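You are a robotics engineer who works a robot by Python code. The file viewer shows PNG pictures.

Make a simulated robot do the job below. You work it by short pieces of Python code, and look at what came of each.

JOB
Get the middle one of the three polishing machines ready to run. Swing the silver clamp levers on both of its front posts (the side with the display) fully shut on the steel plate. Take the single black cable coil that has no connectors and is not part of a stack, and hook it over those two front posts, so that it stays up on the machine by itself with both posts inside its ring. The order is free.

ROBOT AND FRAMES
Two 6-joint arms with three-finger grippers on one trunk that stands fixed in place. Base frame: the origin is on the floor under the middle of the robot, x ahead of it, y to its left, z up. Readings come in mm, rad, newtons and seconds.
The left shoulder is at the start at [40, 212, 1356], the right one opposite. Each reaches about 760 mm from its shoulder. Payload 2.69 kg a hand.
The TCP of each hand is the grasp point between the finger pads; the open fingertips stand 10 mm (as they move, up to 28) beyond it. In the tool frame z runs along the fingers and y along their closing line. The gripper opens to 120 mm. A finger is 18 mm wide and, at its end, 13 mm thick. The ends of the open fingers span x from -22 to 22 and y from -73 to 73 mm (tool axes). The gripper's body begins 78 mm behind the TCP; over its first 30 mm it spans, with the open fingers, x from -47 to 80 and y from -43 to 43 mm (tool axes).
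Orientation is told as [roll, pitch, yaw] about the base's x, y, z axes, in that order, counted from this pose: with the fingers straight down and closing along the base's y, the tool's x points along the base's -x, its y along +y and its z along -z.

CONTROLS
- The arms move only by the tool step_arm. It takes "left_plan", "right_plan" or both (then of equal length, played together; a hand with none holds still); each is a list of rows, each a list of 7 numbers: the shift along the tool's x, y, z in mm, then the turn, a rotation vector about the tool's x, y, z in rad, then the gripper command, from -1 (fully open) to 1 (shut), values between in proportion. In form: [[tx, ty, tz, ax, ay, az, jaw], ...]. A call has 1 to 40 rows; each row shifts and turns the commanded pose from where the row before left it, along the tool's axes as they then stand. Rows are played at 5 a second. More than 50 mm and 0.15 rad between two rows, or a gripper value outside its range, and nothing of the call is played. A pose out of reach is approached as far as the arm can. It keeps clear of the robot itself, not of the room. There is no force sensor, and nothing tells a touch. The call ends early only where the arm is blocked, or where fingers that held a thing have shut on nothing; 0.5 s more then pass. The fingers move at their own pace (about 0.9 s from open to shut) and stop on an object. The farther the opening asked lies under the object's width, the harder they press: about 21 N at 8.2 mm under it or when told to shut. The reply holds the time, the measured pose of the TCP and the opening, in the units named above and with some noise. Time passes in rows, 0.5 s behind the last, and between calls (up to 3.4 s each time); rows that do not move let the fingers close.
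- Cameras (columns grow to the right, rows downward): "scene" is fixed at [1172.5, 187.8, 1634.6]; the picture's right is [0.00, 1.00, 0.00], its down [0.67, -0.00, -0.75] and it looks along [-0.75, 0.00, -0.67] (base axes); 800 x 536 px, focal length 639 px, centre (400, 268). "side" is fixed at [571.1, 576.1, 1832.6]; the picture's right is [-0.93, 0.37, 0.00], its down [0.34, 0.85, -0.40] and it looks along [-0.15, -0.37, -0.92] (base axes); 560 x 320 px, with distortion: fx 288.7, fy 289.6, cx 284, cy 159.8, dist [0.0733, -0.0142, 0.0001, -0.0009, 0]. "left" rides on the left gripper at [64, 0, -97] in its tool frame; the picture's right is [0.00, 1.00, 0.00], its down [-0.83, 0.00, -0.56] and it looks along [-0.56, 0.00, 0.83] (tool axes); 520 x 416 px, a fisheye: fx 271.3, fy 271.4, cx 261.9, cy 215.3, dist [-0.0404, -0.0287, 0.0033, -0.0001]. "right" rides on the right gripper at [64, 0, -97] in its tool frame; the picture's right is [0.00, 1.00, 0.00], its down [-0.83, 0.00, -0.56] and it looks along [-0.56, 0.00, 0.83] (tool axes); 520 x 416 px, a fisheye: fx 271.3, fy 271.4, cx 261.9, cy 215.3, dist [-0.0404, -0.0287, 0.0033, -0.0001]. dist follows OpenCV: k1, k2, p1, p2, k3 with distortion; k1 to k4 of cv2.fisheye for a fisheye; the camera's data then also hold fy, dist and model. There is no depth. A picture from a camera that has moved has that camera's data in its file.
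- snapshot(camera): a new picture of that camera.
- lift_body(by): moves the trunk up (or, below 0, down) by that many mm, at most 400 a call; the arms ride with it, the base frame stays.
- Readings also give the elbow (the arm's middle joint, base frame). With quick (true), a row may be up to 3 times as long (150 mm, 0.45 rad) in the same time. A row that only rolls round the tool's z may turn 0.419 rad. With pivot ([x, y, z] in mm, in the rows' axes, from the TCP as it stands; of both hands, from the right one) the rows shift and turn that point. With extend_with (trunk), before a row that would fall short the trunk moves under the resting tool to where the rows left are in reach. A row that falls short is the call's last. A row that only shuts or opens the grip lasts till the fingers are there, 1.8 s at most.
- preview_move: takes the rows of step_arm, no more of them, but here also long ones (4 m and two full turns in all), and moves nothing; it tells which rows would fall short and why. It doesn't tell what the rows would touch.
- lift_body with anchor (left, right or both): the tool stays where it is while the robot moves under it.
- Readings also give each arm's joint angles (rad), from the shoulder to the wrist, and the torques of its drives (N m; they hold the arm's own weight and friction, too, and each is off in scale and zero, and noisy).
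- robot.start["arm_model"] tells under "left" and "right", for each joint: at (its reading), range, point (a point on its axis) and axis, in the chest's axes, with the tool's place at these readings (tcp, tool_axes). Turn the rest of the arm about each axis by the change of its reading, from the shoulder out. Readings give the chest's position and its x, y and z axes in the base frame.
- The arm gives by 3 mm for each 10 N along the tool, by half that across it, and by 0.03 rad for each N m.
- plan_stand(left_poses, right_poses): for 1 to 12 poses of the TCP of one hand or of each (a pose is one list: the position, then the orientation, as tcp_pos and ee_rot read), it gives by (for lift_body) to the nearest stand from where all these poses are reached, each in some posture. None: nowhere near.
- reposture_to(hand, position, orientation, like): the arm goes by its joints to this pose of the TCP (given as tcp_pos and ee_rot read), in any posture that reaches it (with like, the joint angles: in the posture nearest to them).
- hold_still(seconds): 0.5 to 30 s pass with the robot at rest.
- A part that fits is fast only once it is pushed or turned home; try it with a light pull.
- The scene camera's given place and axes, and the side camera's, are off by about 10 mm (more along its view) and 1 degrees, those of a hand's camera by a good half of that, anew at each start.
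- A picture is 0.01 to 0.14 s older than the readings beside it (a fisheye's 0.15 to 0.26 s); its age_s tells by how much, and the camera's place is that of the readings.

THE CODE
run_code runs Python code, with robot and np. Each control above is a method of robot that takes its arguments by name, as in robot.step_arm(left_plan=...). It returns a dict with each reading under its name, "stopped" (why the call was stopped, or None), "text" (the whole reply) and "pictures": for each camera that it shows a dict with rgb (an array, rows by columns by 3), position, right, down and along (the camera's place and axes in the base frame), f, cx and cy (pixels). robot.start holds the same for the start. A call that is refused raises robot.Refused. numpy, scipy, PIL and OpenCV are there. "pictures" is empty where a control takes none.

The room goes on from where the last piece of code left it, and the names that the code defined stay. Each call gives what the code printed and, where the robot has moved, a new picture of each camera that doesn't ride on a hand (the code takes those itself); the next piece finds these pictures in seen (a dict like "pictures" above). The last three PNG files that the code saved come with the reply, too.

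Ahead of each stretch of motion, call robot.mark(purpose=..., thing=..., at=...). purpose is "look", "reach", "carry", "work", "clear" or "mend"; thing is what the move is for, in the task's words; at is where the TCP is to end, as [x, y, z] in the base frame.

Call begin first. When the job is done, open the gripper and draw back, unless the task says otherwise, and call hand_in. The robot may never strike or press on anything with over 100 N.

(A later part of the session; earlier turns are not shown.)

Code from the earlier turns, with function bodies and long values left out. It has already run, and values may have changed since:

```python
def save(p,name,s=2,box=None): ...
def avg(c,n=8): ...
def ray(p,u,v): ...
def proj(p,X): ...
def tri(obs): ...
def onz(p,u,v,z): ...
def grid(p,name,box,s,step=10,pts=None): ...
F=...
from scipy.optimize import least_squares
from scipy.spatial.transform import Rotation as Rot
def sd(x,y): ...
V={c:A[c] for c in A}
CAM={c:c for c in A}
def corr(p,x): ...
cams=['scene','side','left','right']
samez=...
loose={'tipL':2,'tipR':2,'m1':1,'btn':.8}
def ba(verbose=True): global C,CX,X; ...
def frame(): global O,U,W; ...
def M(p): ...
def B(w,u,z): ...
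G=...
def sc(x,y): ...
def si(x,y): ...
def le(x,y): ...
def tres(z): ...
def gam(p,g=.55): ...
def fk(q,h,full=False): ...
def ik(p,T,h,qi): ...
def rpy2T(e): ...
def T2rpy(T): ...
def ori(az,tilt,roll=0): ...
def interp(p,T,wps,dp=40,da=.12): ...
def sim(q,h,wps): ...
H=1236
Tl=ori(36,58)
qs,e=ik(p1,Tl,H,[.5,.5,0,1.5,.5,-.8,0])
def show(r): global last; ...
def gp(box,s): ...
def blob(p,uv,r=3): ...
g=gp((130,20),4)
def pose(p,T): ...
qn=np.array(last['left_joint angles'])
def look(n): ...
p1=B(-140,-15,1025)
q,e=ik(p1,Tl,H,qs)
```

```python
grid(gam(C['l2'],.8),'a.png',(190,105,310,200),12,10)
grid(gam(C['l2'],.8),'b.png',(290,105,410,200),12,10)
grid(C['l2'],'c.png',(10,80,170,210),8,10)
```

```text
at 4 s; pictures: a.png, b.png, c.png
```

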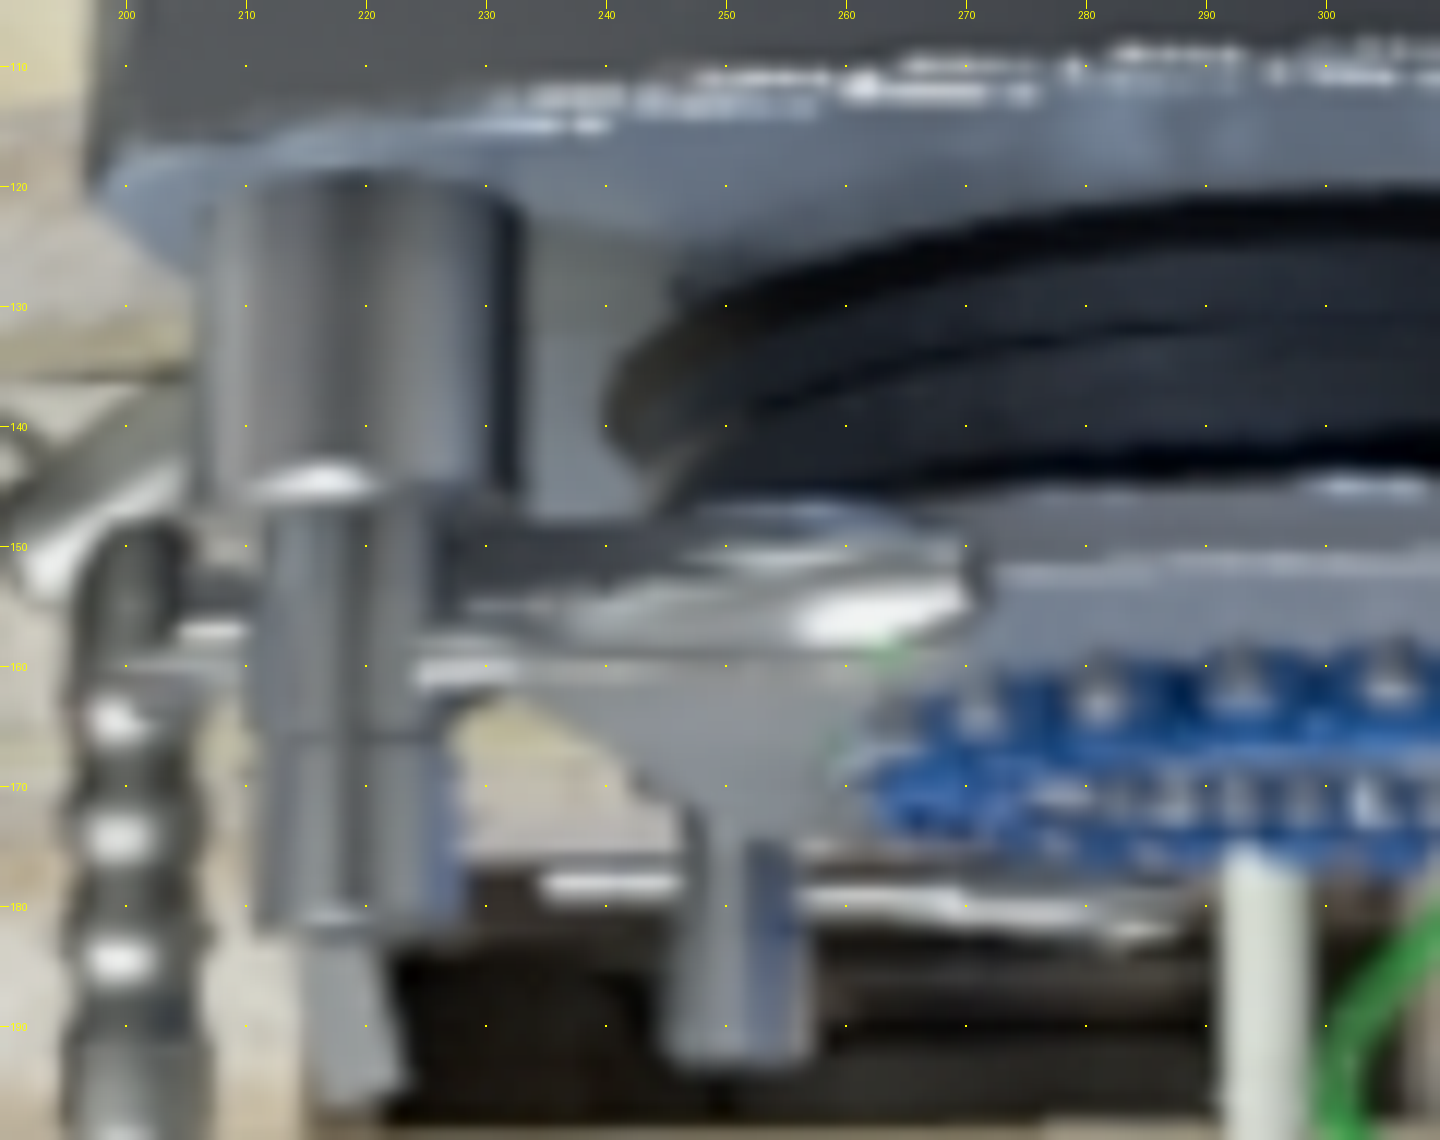

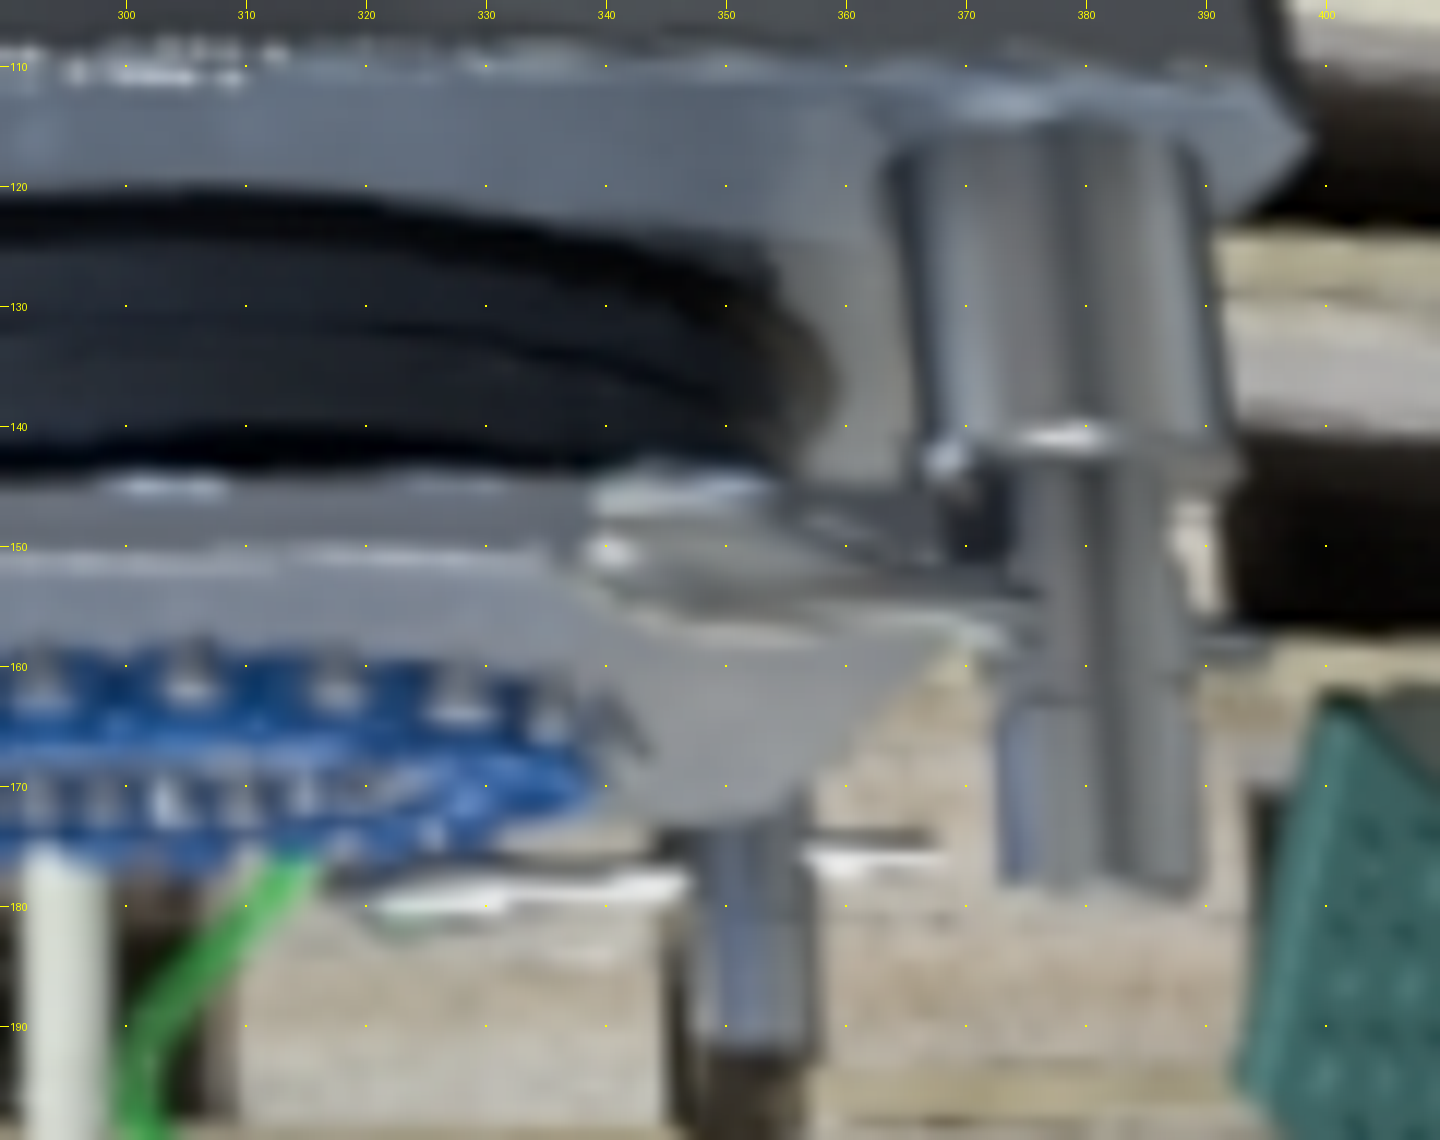

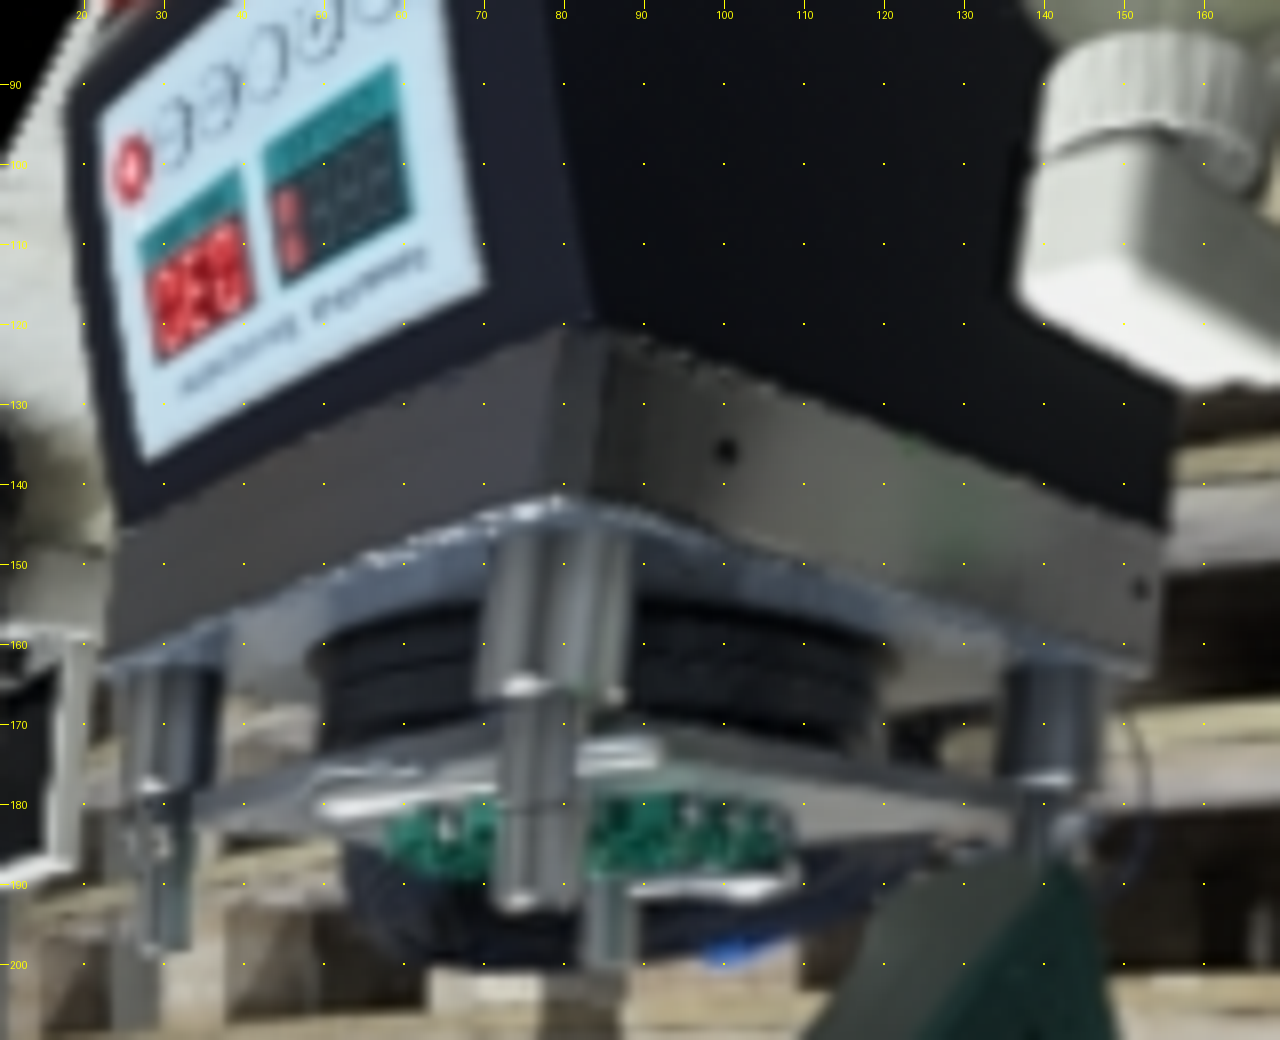

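```python
g=gp((0,0),3)
for k,uv in dict(postR=(219.5,182.2),postL=(381,178.8),postBR=(250.8,193),gpost=(76.4,192.6),btn=g(695.5,38),tipR=(271.5,153.7),tipL=(338,150.2)).items(): F[k]['l2']=uv
g1=gp((130,20),4)
F['dispTR']=dict(G['dispTR'],l2=g(663,227),l1=g1(595,1148));F['dispTL']=dict(G['dispTL'],l2=g(1108,211),l1=g1(869,981))
loose.update(dispTR=.7,dispTL=.7)
ba();frame()
def cur(): return np.array(last['left_tcp_pos']),rpy2T(last['left_ee_rot'])
p,T=cur()
tips=np.array([[9,-60,10],[-9,-60,10],[22,60,10],[4,60,10],[-4,60,10],[-22,60,10]])
print(proj(C['l2'],p+tips@T.T).round(1))
def fixed(c,n=6): return corr(avg(c,n),CX[c])
grid(fixed('scene'),'a.png',(490,180,650,330),8,20,pts=p+tips@T.T)
grid(gam(C['l2'],.7),'b.png',(120,130,420,260),5,20,pts=np.r_[p+tips@T.T,list(X.values())])
```

```text
cost 39.520389381076775 114
scene [-12.222  -4.092   8.296   0.011   0.011   0.012]
side [-1.065  0.342 -7.831 -0.005  0.003  0.003]
left [ 3.794  0.704 -6.064  0.004 -0.011  0.013]
right [  1.766  -1.157 -12.128   0.007   0.008   0.002]
postR [653.4 481.9 996.7] [1.2 2.3 1.9] [0.3, 0.2, 0.5, 0.3]
postL [544.7 596.9 996.5] [0.9 2.4 1.9] [0.2, 0.0, 0.4, 0.5, 0.3]
holeR [655.4 507.3 969.5] [1.2 2.4 2. ] [0.1, 0.3, 0.1]
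holeL [570.2 594.4 969.6] [1.1 2.5 2. ] [0.1, 0.0, 0.1]
tipL [551.4 537.8 975.9] [2.  2.9 2.5] [0.6, 0.7, 0.8, 0.5]
tipR [599.5 505.2 975.9] [2.2 2.8 2.5] [0.1, 0.5, 0.7, 0.3]
spot [460.2 372.9 751.5] [1.3 2.3 2.7] [0.2, 0.1, 0.2, 0.5, 0.3]
p1 [278.5 542.9 767.5] [1.5 2.4 2.9] [0.0, 0.1, 0.4, 0.3]
p2 [190.1 627.4 767.5] [1.7 2.6 3. ] [0.1, 0.1, 0.4, 0.3]
p3 [279.  720.3 767.5] [1.4 2.9 2.9] [0.2, 0.1, 0.3, 0.4]
p4 [367.3 635.6 767.6] [1.2 2.7 2.9] [0.2, 0.1, 0.7, 0.5]
btn [592.6 458.5 834.7] [1.4 2.4 2.5] [0.3, 0.1, 0.4, 0.8, 0.4, 0.6]
m1 [634.  305.5 751.6] [1.9 2.7 2.7] [0.2, 0.1, 0.3, 0.2]
m2 [661.2 350.2 751.7] [1.5 2.4 2.7] [0.2, 0.2, 0.1, 0.2, 0.1]
gpost [792.3 329.6 996.5] [1.7 2.3 1.9] [0.2, 0.2, 0.4, 0.1]
ghole [818.  328.4 969.5] [1.8 2.3 2.1] [0.1, 0.1]
postBR [771.3 594.1 997.3] [1.4 2.6 1.9] [0.1, 0.6, 1.2]
holeBR [746.2 596.8 969.5] [1.4 2.6 2. ] [0.1, 0.1]
holeBL [661.7 684.1 969.6] [1.2 2.8 2. ] [0.0, 0.1]
screw [679.4 496.8 936.7] [1.5 2.4 2.5] [0.0, 0.1]
dispTR [631.7 470.4 890.8] [1.9 2.4 2.4] [0.6, 0.4, 0.5, 0.2]
dispTL [532.4 576.2 890.2] [1.3 2.6 2.4] [0.3, 1.3, 0.6, 0.5]
[[141.6 190.2]
 [149.5 219.4]
 [382.9 161.9]
 [376.9 194.3]
 [374.1 207.6]
 [367.7 234.8]]
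at 4 s; pictures: a.png, b.png
```

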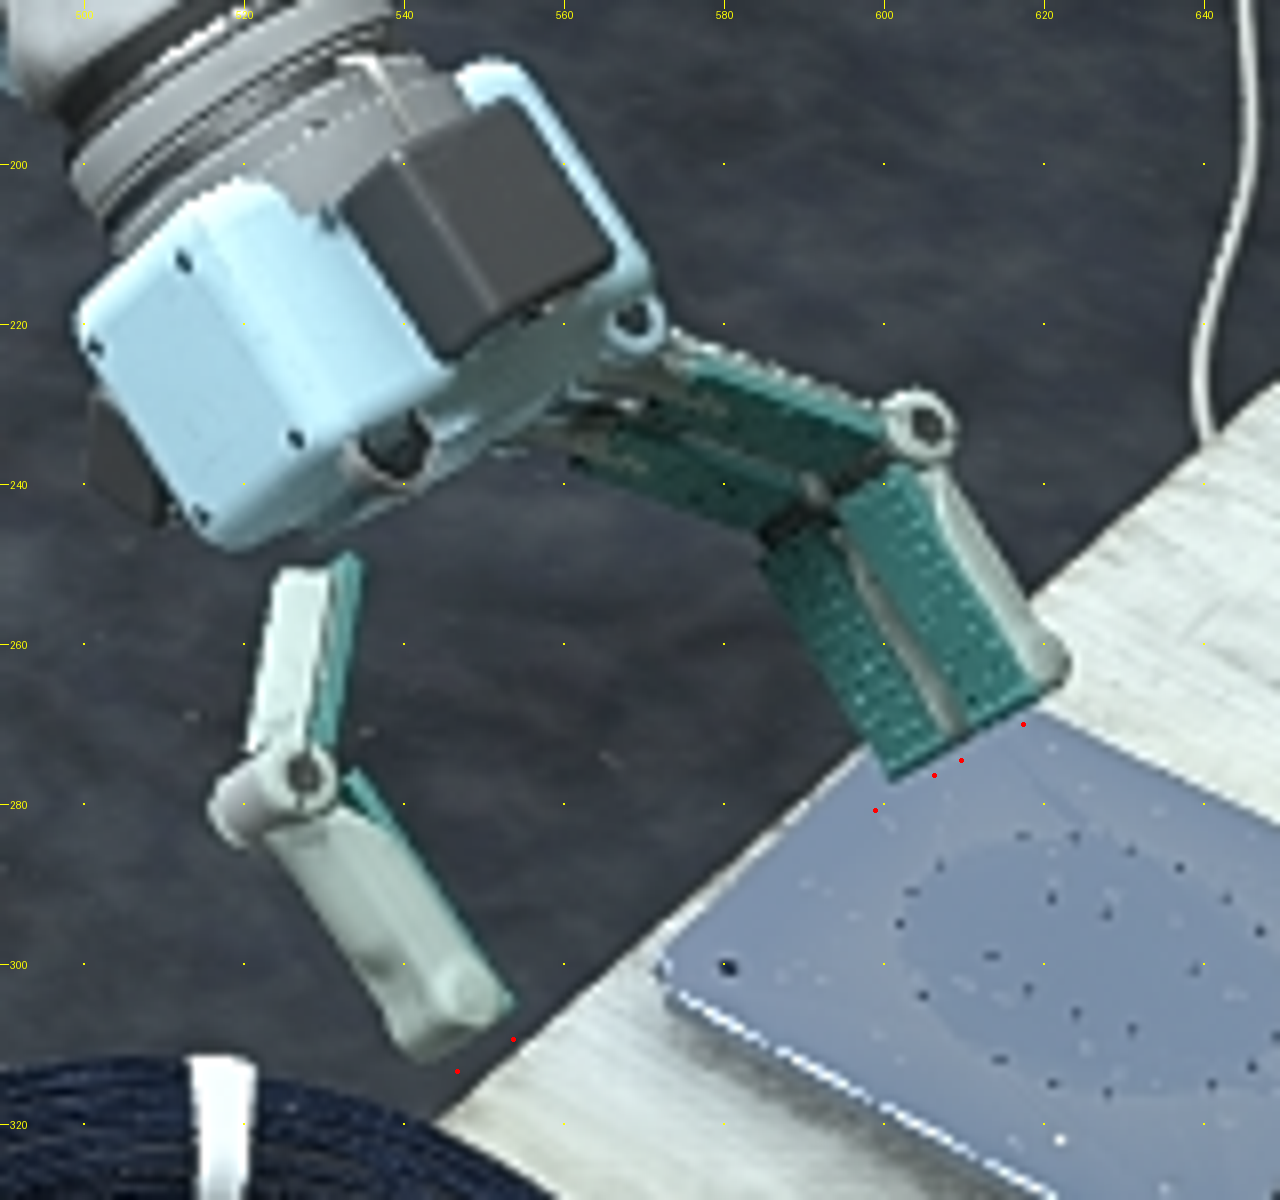

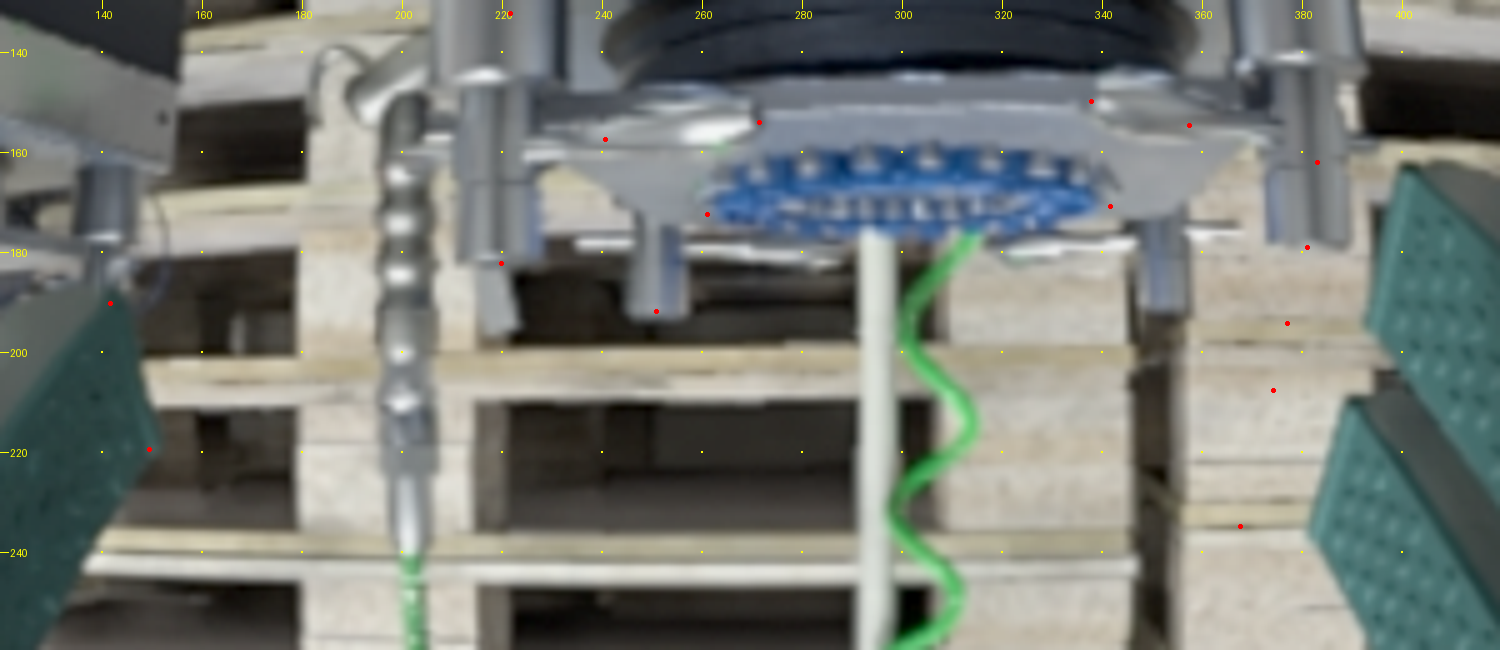

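```python
CT=np.array([64,0,-97.]);s_,c_=0.5565,0.8309
BT=np.array([[0,1,0],[-c_,0,-s_],[-s_,0,c_]]).T
def toolof(p):
    Bc=np.stack([p['right'],p['down'],p['along']],1);T=Rot.from_matrix(Bc@BT.T).as_matrix();return p['position']-T@CT,T
print(toolof(V['l2'])[0],cur()[0],T2rpy(toolof(V['l2'])[1]),toolof(V['left'])[0],T2rpy(toolof(V['left'])[1]))
ga=gp((490,180),8);gb=gp((120,130),5)
# (hand view giving tool pose, view, tool point, pixel, index of free z offset)
TO=[('l2','scene',(22,60,10),ga(891,781),0),('l2','scene',(-22,60,10),ga(1034,701),0),('l2','scene',(-9,-60,10),ga(516,1001),0),
('l2','l2',(9,-60,10),gb(122,282),0),('l2','l2',(-9,-60,10),gb(160,443),0),('l2','l2',(22,60,10),gb(1400,163),0),('l2','l2',(4,60,10),gb(1365,325),0),('l2','l2',(-4,60,10),gb(1346,396),0),('l2','l2',(-22,60,10),gb(1308,532),0)]
def ba(verbose=True):
    global X,CX,C,PE,DZ
    names=[k for k in F if len(F[k])>1];hv=[v for v in V if CAM[v]=='left']
    X0=np.array([X[k] if k in X else tri([(C[c],*uv) for c,uv in F[k].items()])[0] for k in names])
    n0=24+6*len(hv)+2
    def unpack(z):
        cx={c:z[6*i:6*i+6] for i,c in enumerate(cams)};pe={v:z[24+6*i:30+6*i] for i,v in enumerate(hv)}
        Vv={v:(corr(V[v],pe[v]) if v in pe else V[v]) for v in V}
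        return cx,pe,z[n0-2:n0],Vv,{v:corr(Vv[v],cx[CAM[v]]) for v in V},dict(zip(names,z[n0:].reshape(-1,3)))
    def res(z):
        cx,pe,dz,Vv,Cc,Xs=unpack(z);r=[]
        for h,v,tp,uv,i in TO:
            p,T=toolof(Vv[h]);r+=list((proj(Cc[v],p+T@(np.array(tp)+[0,0,dz[i]]))[0]-uv)/(1.5 if CAM[v]=='left' else .6))
        for v in V:
            ks=[k for k in names if v in F[k]]
            if not ks: continue
            e=proj(Cc[v],[Xs[k] for k in ks])-np.array([F[k][v] for k in ks])
            r+=list((e/np.array([loose.get(k,.35) for k in ks])[:,None]).ravel())
        for c in cams: r+=list(cx[c]/((1 if c in('scene','side') else .55)*np.array([6,6,10,.01,.01,.01])))
        for v in hv: r+=list(pe[v]/np.array([1,1,1,.004,.004,.004]))
        r+=list(dz/[1,4])
        for g in samez:
            zs=np.array([Xs[k][2] for k in g if k in Xs]);r+=list((zs-zs.mean())/.3)
        return np.array(r)
    s=least_squares(res,np.r_[np.zeros(n0),X0.ravel()],x_scale='jac')
    CX,PE,DZ,_,C,X=unpack(s.x)
    sg=np.sqrt(np.diag(np.linalg.inv(s.jac.T@s.jac)))[n0:].reshape(-1,3)
    print('cost',s.cost,len(s.fun)-len(s.x),'dz',DZ,'tips',s.fun[:2*len(TO)].round(1))
    if verbose:
        for c in cams: print(c,CX[c].round(3))
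        for c in hv: print('pe',c,PE[c].round(3))
        for k,g in zip(names,sg):
            if k[:3] in('pos','hol','tip','spo'): print(k,X[k].round(1),g.round(1),[float(np.linalg.norm(proj(C[v],X[k])[0]-uv).round(1)) for v,uv in F[k].items()])
ba();frame()
```

```text
[ 515.16349383  431.70708368 1025.13226345] [ 515.2  433.2 1025.4] [ 0.00888326 -1.01192363  0.61686715] [ 309.13503193  446.46817333 1201.85744259] [-0.00010294  0.0006653  -0.00346978]
cost 29.109851744135007 132 dz [-0.79135998  0.        ] tips [-0.8 -0.5 -0.1 -1.2  0.2  1.   0.5  0.2  0.5 -0.4 -0.3 -0.6 -0.6  0.  -0.4 -0.3 -0.6  0.3]
scene [-6.302  2.871  3.676  0.011 -0.     0.005]
side [-3.221  2.409 -3.283 -0.003 -0.005 -0.008]
left [-3.592  1.06  -0.392  0.003 -0.004  0.004]
right [ 0.443  0.703 -9.146  0.002  0.005  0.002]
pe left [ 0.083  0.511 -0.439 -0.004 -0.001 -0.003]
pe l1 [-0.667  1.079  0.801 -0.006 -0.001 -0.001]
pe l2 [ 1.457 -0.772 -0.873  0.01  -0.001  0.005]
postR [657.9 479.8 994.3] [1.4 1.2 1.2] [0.1, 0.1, 0.5, 0.1]
postL [548.6 592.6 994.1] [1.2 1.1 1.2] [0.2, 0.1, 0.1, 0.2, 0.4]
holeR [659.9 504.8 967.2] [1.4 1.2 1.3] [0.1, 0.3, 0.1]
holeL [573.6 590.7 967.2] [1.3 1.2 1.3] [0.0, 0.0, 0.1]
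tipL [555.6 533.9 973.9] [2.  2.1 1.9] [0.8, 0.7, 1.0, 0.7]
tipR [603.8 502.3 973.8] [2.3 1.9 2. ] [0.3, 0.5, 0.7, 0.4]
spot [467.3 367.7 750.5] [1.3 1.2 1.9] [0.1, 0.1, 0.1, 0.3, 0.2]
postBR [774.6 593.  994.6] [1.7 1.6 1.3] [0.2, 0.2, 0.5]
holeBR [749.6 595.3 967.2] [1.7 1.6 1.3] [0.1, 0.2]
holeBL [664.  681.4 967.2] [1.5 1.6 1.3] [0.1, 0.2]
at 4 s; pictures: none, as the robot has not moved
```

```python
cmd=[p1.copy(),Tl.copy()]
def rows(wps,jaw,dp=40,da=.12):
    p,T=cmd;out=[];ps=interp(p,T,wps,dp,da)
    js=np.broadcast_to(jaw,len(ps))
    for (a,b),j in zip(ps,js):
        out.append([float(v) for v in np.r_[T.T@(a-p),Rot.from_matrix(T.T@b).as_rotvec(),j]]);p,T=a,b
    return out
LOG=[]
def go(wps,jaw,purpose=None,thing=None,dp=40,da=.12,**kw):
    rs=rows(wps,jaw,dp,da)
    pv=robot.preview_move(left_plan=rs)['text']
    if 'would fall short' in pv: raise Exception(pv)
    if purpose: robot.mark(purpose=purpose,thing=thing,at=[float(v) for v in wps[-1][0].round()])
    r=robot.step_arm(left_plan=rs,**kw);show(r);LOG.append(r)
    cmd[:]=[wps[-1][0].copy(),wps[-1][1].copy()]
    p,T=cur();d=p-cmd[0]
    print('  rows',len(rs),'dev wuz',np.round([d@W,d@U,d[2]],1),'rot',Rot.from_matrix(cmd[1].T@T).as_rotvec().round(3))
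    if r['stopped']: print(r['text']);cmd[:]=[p,T]
    return r
for k in ['postR','postL','tipR','tipL']: print(k,M(X[k]))
ER=np.array([22,1,27.])
def lev(side,ang,rad=45,off=6.3,z=972):
    a=np.radians(ang);s=-1 if side=='R' else 1
    return B(rad*np.sin(a)-off*np.cos(a),s*(78.5-rad*np.cos(a)-off*np.sin(a)),z)
print(M(lev('R',-23)),M(lev('R',45)))
go([(B(-42,-42,974)-Tl@ER,Tl)],1,'reach','clamp lever on the first front post',dp=16)
look('l3');p,T=cur()
ct=np.array([[22,0,27],[22,13,27],[-22,0,27],[-22,13,27],[9,-13,27],[-9,-13,27],[-9,0,27]])
grid(gam(C['l3'],.7),'a.png',(150,100,450,260),5,20,pts=np.r_[p+ct@T.T,list(X.values())])
S=fixed('scene');grid(S,'b.png',(570,290,710,420),9,10,pts=p+ct@T.T)
grid(fixed('side'),'c.png',(220,215,320,310),11,10,pts=p+ct@T.T)
```

```text
postR [ -0.  -78.5 994.3]
postL [ -0.   78.5 994.1]
tipR [-23.2 -24.7 973.8]
tipL [-35.8  31.5 973.9]
[-23.4 -39.5 972. ] [ 27.4 -42.2 972. ]
stopped None t 6.1 tcp [593.1, 469.7, 1006.4] [ -53.6  -40.7 1006.4] [-0.001, -1.011, 0.631] gap 0.0
  q [0.632, 0.421, 0.0, 1.405, -0.124, -1.164, 0.534] tau [13.2, 6.01, -0.41, 5.56, -0.5, 1.11, 0.13] chest [1.3, 0.9, 1236.2]
  rows 6 dev wuz [-0.3  0.7 -0.6] rot [-0.001  0.001 -0.001]
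at 6 s; pictures: scene, side, a.png, b.png, c.png
```

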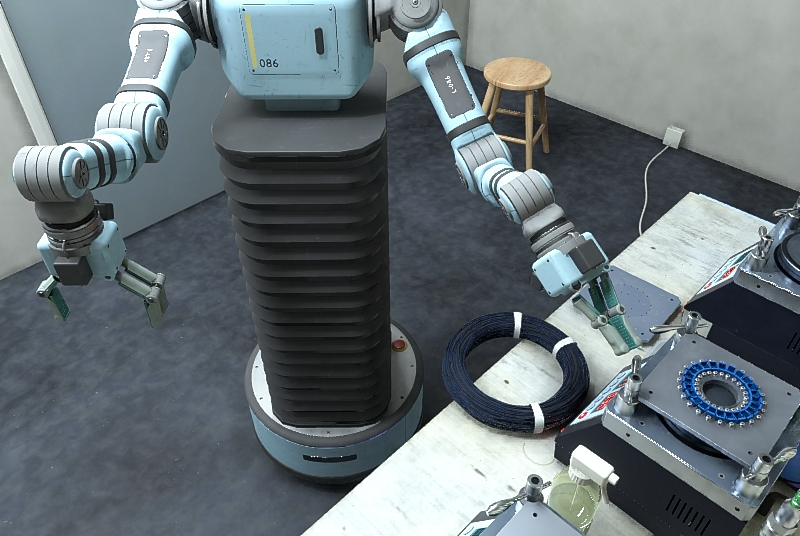

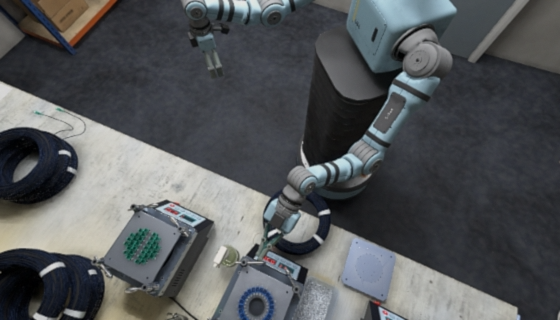

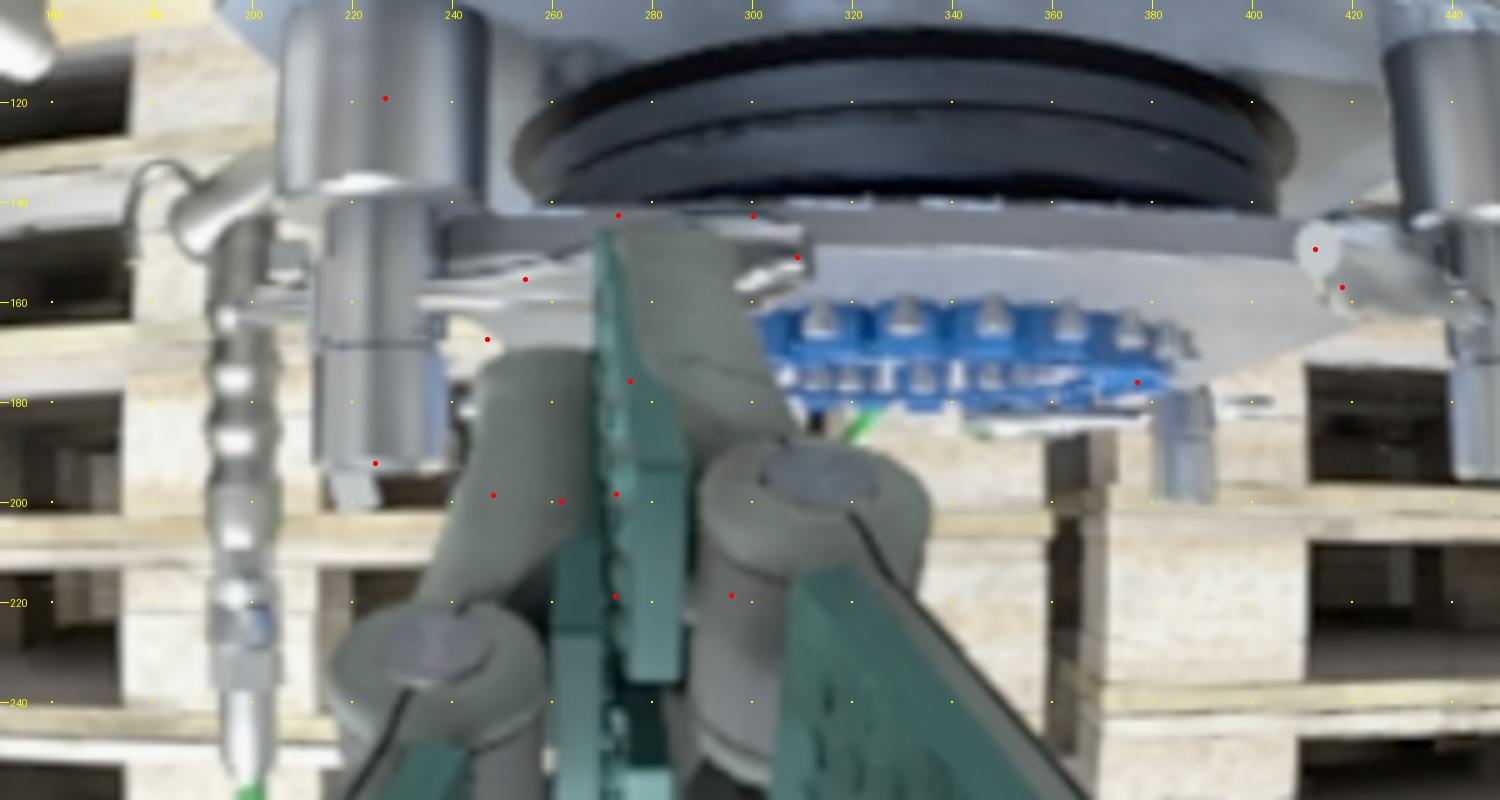

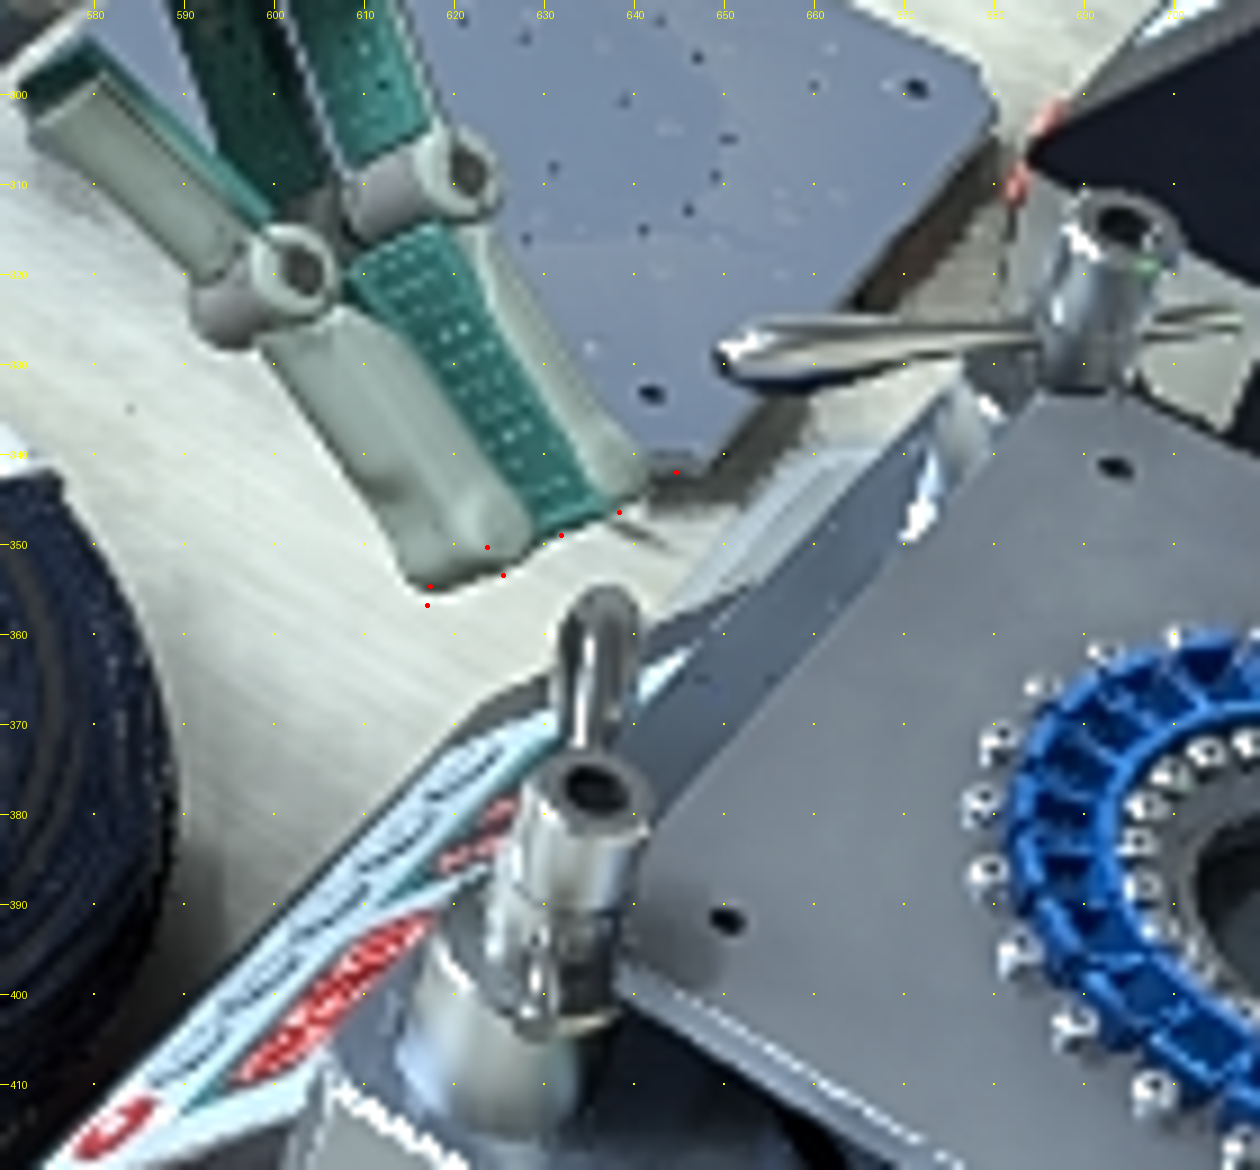

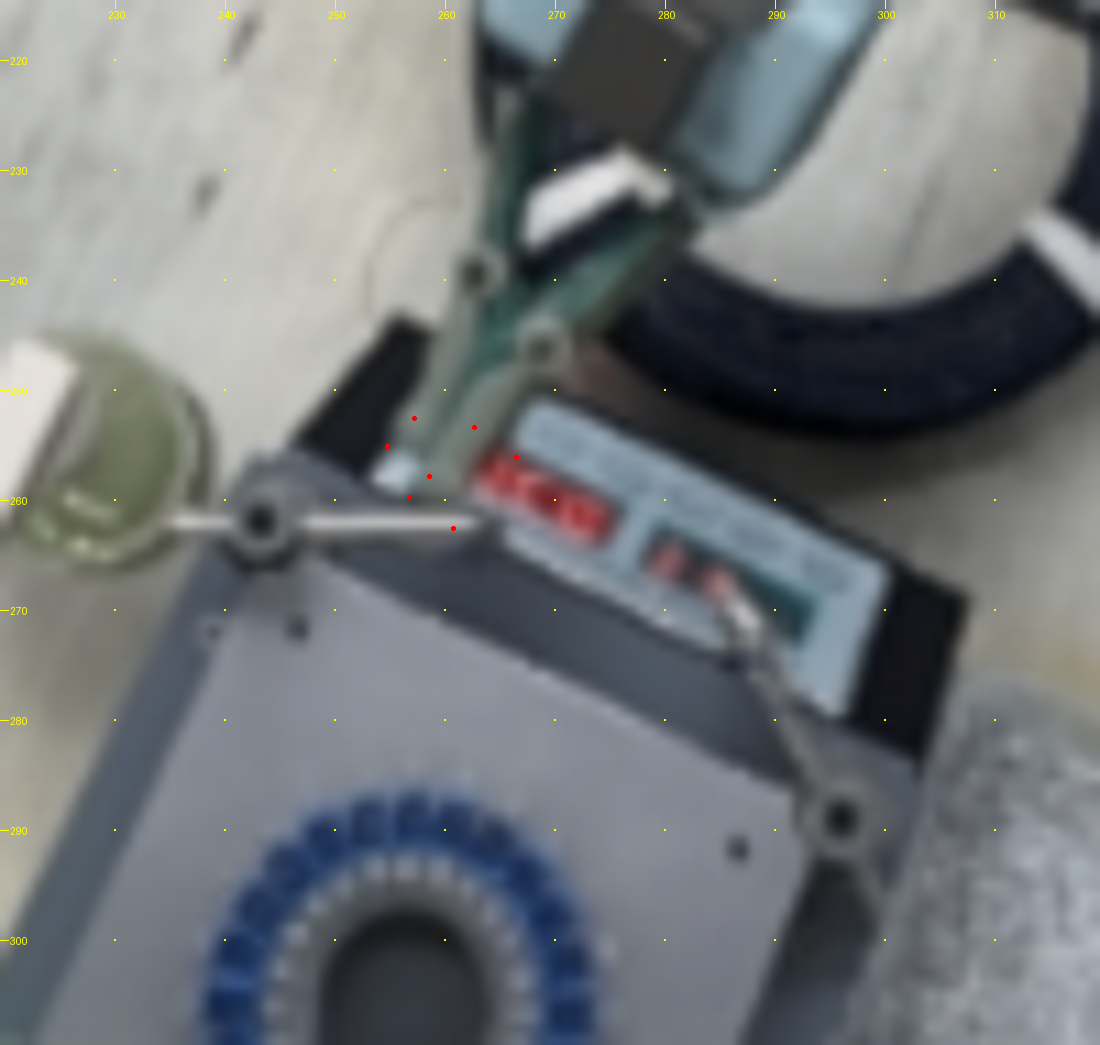

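```python
ER=np.array([22,-1.5,25.])
def levview(n,box=(600,295,740,425)):
    global S,D
    look(n);S=fixed('scene');D=fixed('side')
    pts=[lev(s,a,58,0,974) for s in 'RL' for a in range(0,76,15)]
    grid(gam(C[n],.7),'a.png',(110,90,450,250),4,20,pts=pts)
    grid(S,'b.png',box,8,10,pts=pts);grid(D,'c.png',(220,235,320,320),10,10,pts=pts)
go([(lev('R',a,z=971.5)-Tl@ER,Tl) for a in [-30,-20,-10,0,8,16]],1,'work','clamp lever on the first front post',dp=9)
levview('l4')
```

```text
stopped None t 8.7 tcp [622.1, 514.6, 1003.1] [  -1.5  -28.6 1003.1] [-0.003, -1.011, 0.631] gap 0.0
  q [0.784, 0.463, 0.0, 1.068, -0.077, -0.956, 0.471] tau [14.47, 6.09, -0.2, 5.53, -0.48, 1.04, 0.04] chest [1.0, 0.4, 1236.2]
  rows 7 dev wuz [ 1.4  2.  -0.3] rot [ 0.001  0.001 -0.001]
at 9 s; pictures: scene, side, a.png, b.png, c.png
```

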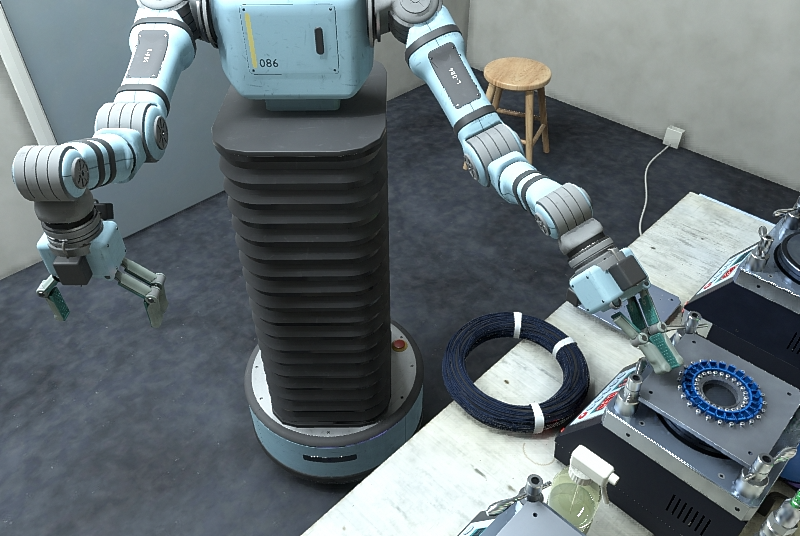

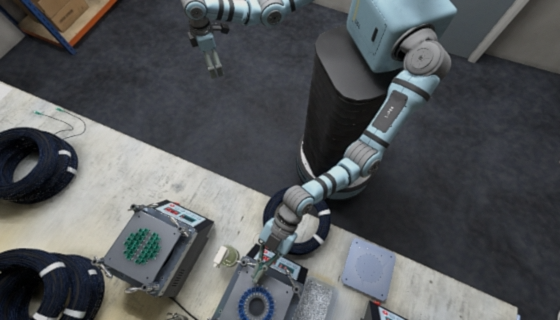

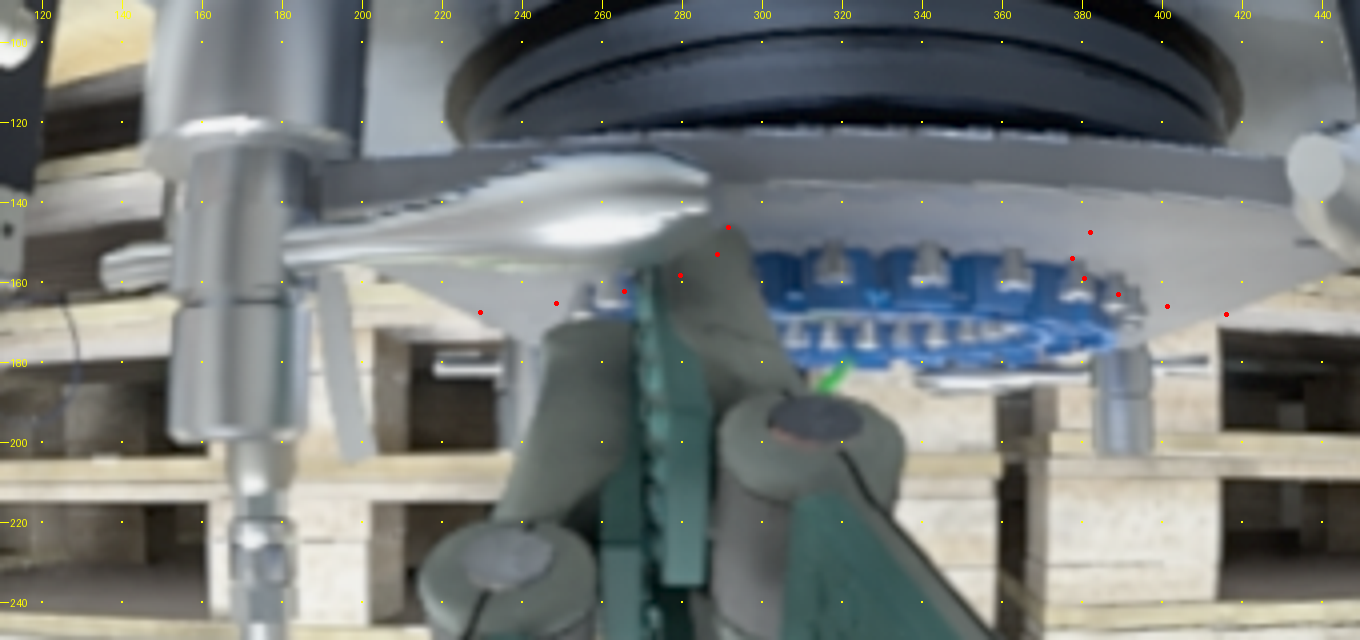

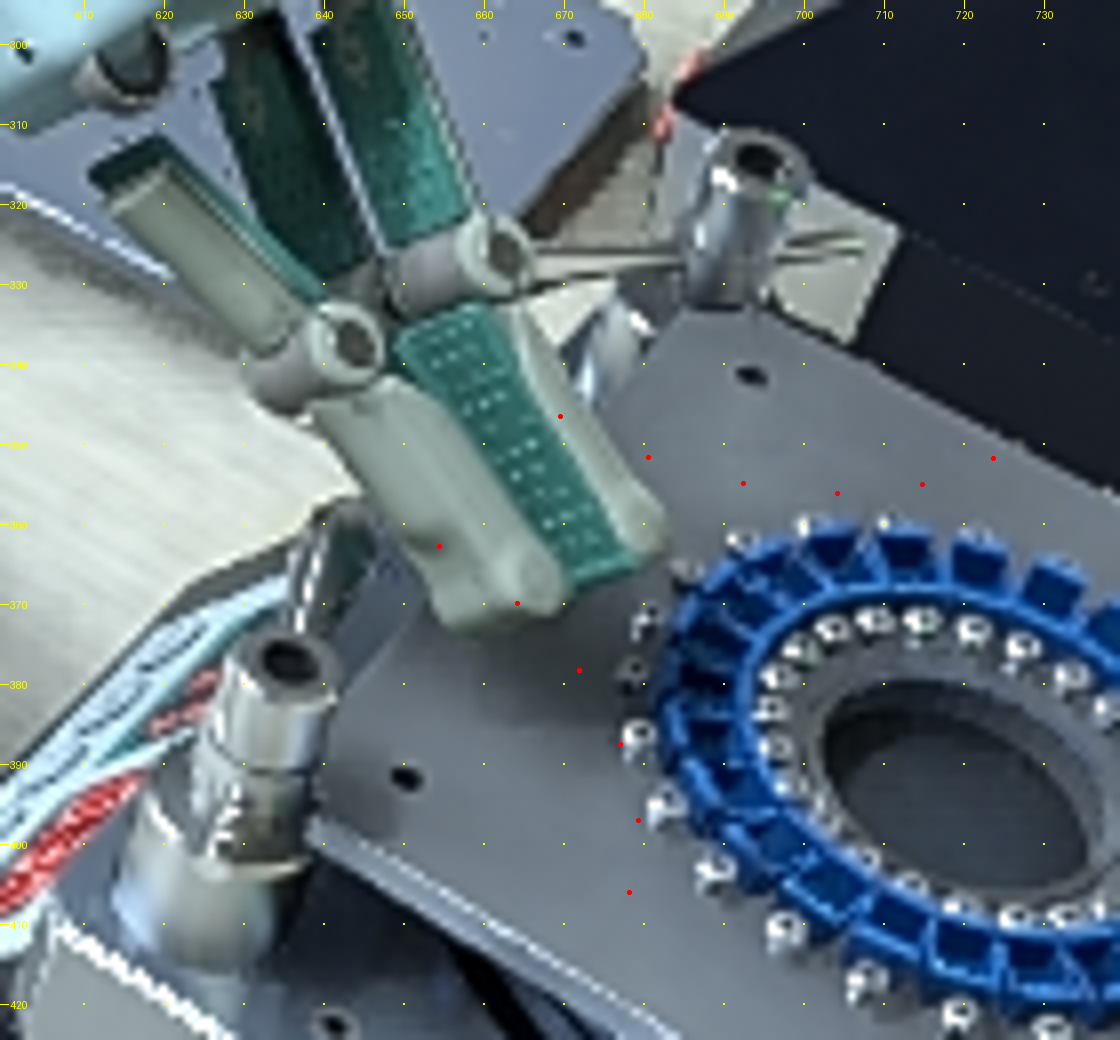

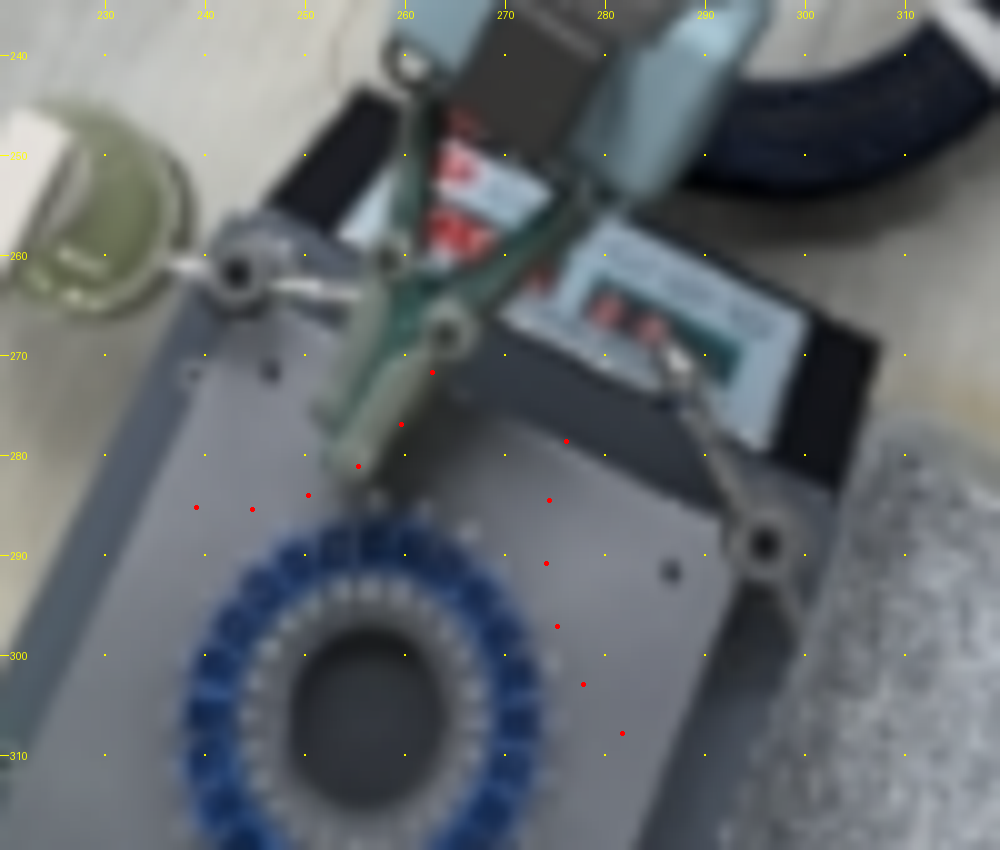

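```python
g3=gp((150,100),5);g4=gp((110,90),4)
F['postR']['l3']=g3(380,465);F['postBR']['l3']=g3(1185,498);F['postR']['l4']=g4(238,437);F['postBL']=dict(l2=(352.3,192.4),l3=g3(1185,499),l4=g4(1123,453),left=(392,300.6));del F['postBR']['l3']
samez[0].append('postBL')
ba();
for v,uvs in [('l3',[g3(660,225)]),('l4',[g4(725,226)])]:
    o,d=ray(C[v],*uvs[0]);p,T=toolof(corr(V[v],PE[v]))
    t=(22-(T.T@(o-p))[0])/(T.T@d)[0];print(v,'cam',M(o),'tip',M(o+t*d),(T.T@(o+t*d-p)).round(1),'tcp',M(p))
def onw(p,uv,w):
    o,d=ray(p,*uv);return M(o+d*(w-(o-O)@W)/(d@W))
print('bulb',onw(C['l4'],g4(620,150),-13),onw(C['l4'],g4(600,270),-13),'tip',onw(C['l4'],g4(709,195),-15))
print('neck',onw(C['l4'],g4(290,232),-2),onw(C['l4'],g4(290,272),-2),'tail',onw(C['l4'],g4(105,250),6),onw(C['l4'],g4(105,292),6))
print('plate edge',onw(C['l4'],g4(800,182),4),onw(C['l4'],g4(800,128),4))
print('cap',onw(C['l4'],g4(170,370),0),onw(C['l4'],g4(304,370),0),onw(C['l4'],g4(173,305),0),'hub',onw(C['l4'],g4(174,260),0),'base',onw(C['l4'],g4(143,150),0))
grid(gam(C['l4'],.8),'a.png',(120,100,330,215),7,10)
grid(gam(C['l4'],.8),'b.png',(400,90,520,215),8,10)
```

```text
cost 35.63935714573431 142 dz [-0.86743124 -0.        ] tips [-0.8 -0.5  0.  -1.2  0.2  0.8  0.5  0.2  0.5 -0.4 -0.4 -0.6 -0.6  0.  -0.4 -0.3 -0.6  0.2]
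scene [-6.056  2.346  4.234  0.01   0.     0.005]
side [-3.333  2.435 -3.077 -0.003 -0.005 -0.008]
left [-3.634  1.192 -0.445  0.004 -0.004  0.005]
right [ 0.665  0.703 -9.245  0.002  0.006  0.002]
pe left [ 0.034  0.56  -0.517 -0.005 -0.001 -0.003]
pe l1 [-0.583  1.101  0.803 -0.006 -0.001 -0.001]
pe l2 [ 1.583 -0.048 -0.613  0.012 -0.001  0.003]
pe l3 [-0.351  0.121 -0.258 -0.001  0.     0.001]
pe l4 [ 0.18  -0.955 -0.045  0.001  0.     0.002]
postR [657.8 479.9 994.7] [1.2 0.9 0.9] [0.2, 0.1, 0.5, 0.0, 0.1, 0.1]
postL [548.5 592.6 994.4] [1.  0.9 0.9] [0.2, 0.1, 0.1, 0.1, 0.7]
holeR [659.8 504.9 967.7] [1.2 1.  1. ] [0.1, 0.3, 0.1]
holeL [573.7 590.7 967.6] [1.1 1.  1. ] [0.0, 0.0, 0.1]
tipL [555.6 534.  974.1] [2.  2.  1.8] [0.7, 0.7, 1.0, 0.6]
tipR [603.7 502.4 974.1] [2.2 1.8 1.8] [0.2, 0.5, 0.8, 0.4]
spot [467.2 367.9 750.9] [1.2 1.  1.6] [0.1, 0.1, 0.1, 0.3, 0.2]
postBR [774.4 593.  994.9] [1.4 1.2 0.9] [0.2, 0.2, 0.2]
holeBR [749.5 595.3 967.7] [1.4 1.3 1. ] [0.1, 0.2]
holeBL [663.9 681.3 967.7] [1.3 1.3 1. ] [0.1, 0.2]
postBL [664.7 706.6 995. ] [1.4 1.6 0.9] [0.8, 0.1, 0.1, 0.3]
l3 cam [-169.1  -29.5 1004.9] tip [-43.4 -38.5 975. ] [22.   5.3 24.5] tcp [ -53.1  -42.6 1006.6]
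l4 cam [-116.   -16.3  999.6] tip [  8.6 -20.9 970.8] [22.   9.5 22.4] tcp [  -0.   -29.4 1001.3]
bulb [-13.  -30.3 967.6] [-13.  -32.4 979.9] tip [-15.  -21.5 973.2]
neck [ -2.  -70.8 970.9] [ -2.  -70.7 975.7] tail [   6.  -103.9  968.1] [   6.  -103.5  974. ]
plate edge [  4.  -12.1 966.8] [  4.  -11.8 960.2]
cap [ -0.  -88.4 986.2] [  0.  -69.5 987.2] [  0.  -88.2 978. ] hub [  0.  -88.3 972.2] base [  0.  -94.5 956.6]
at 9 s; pictures: a.png, b.png
```

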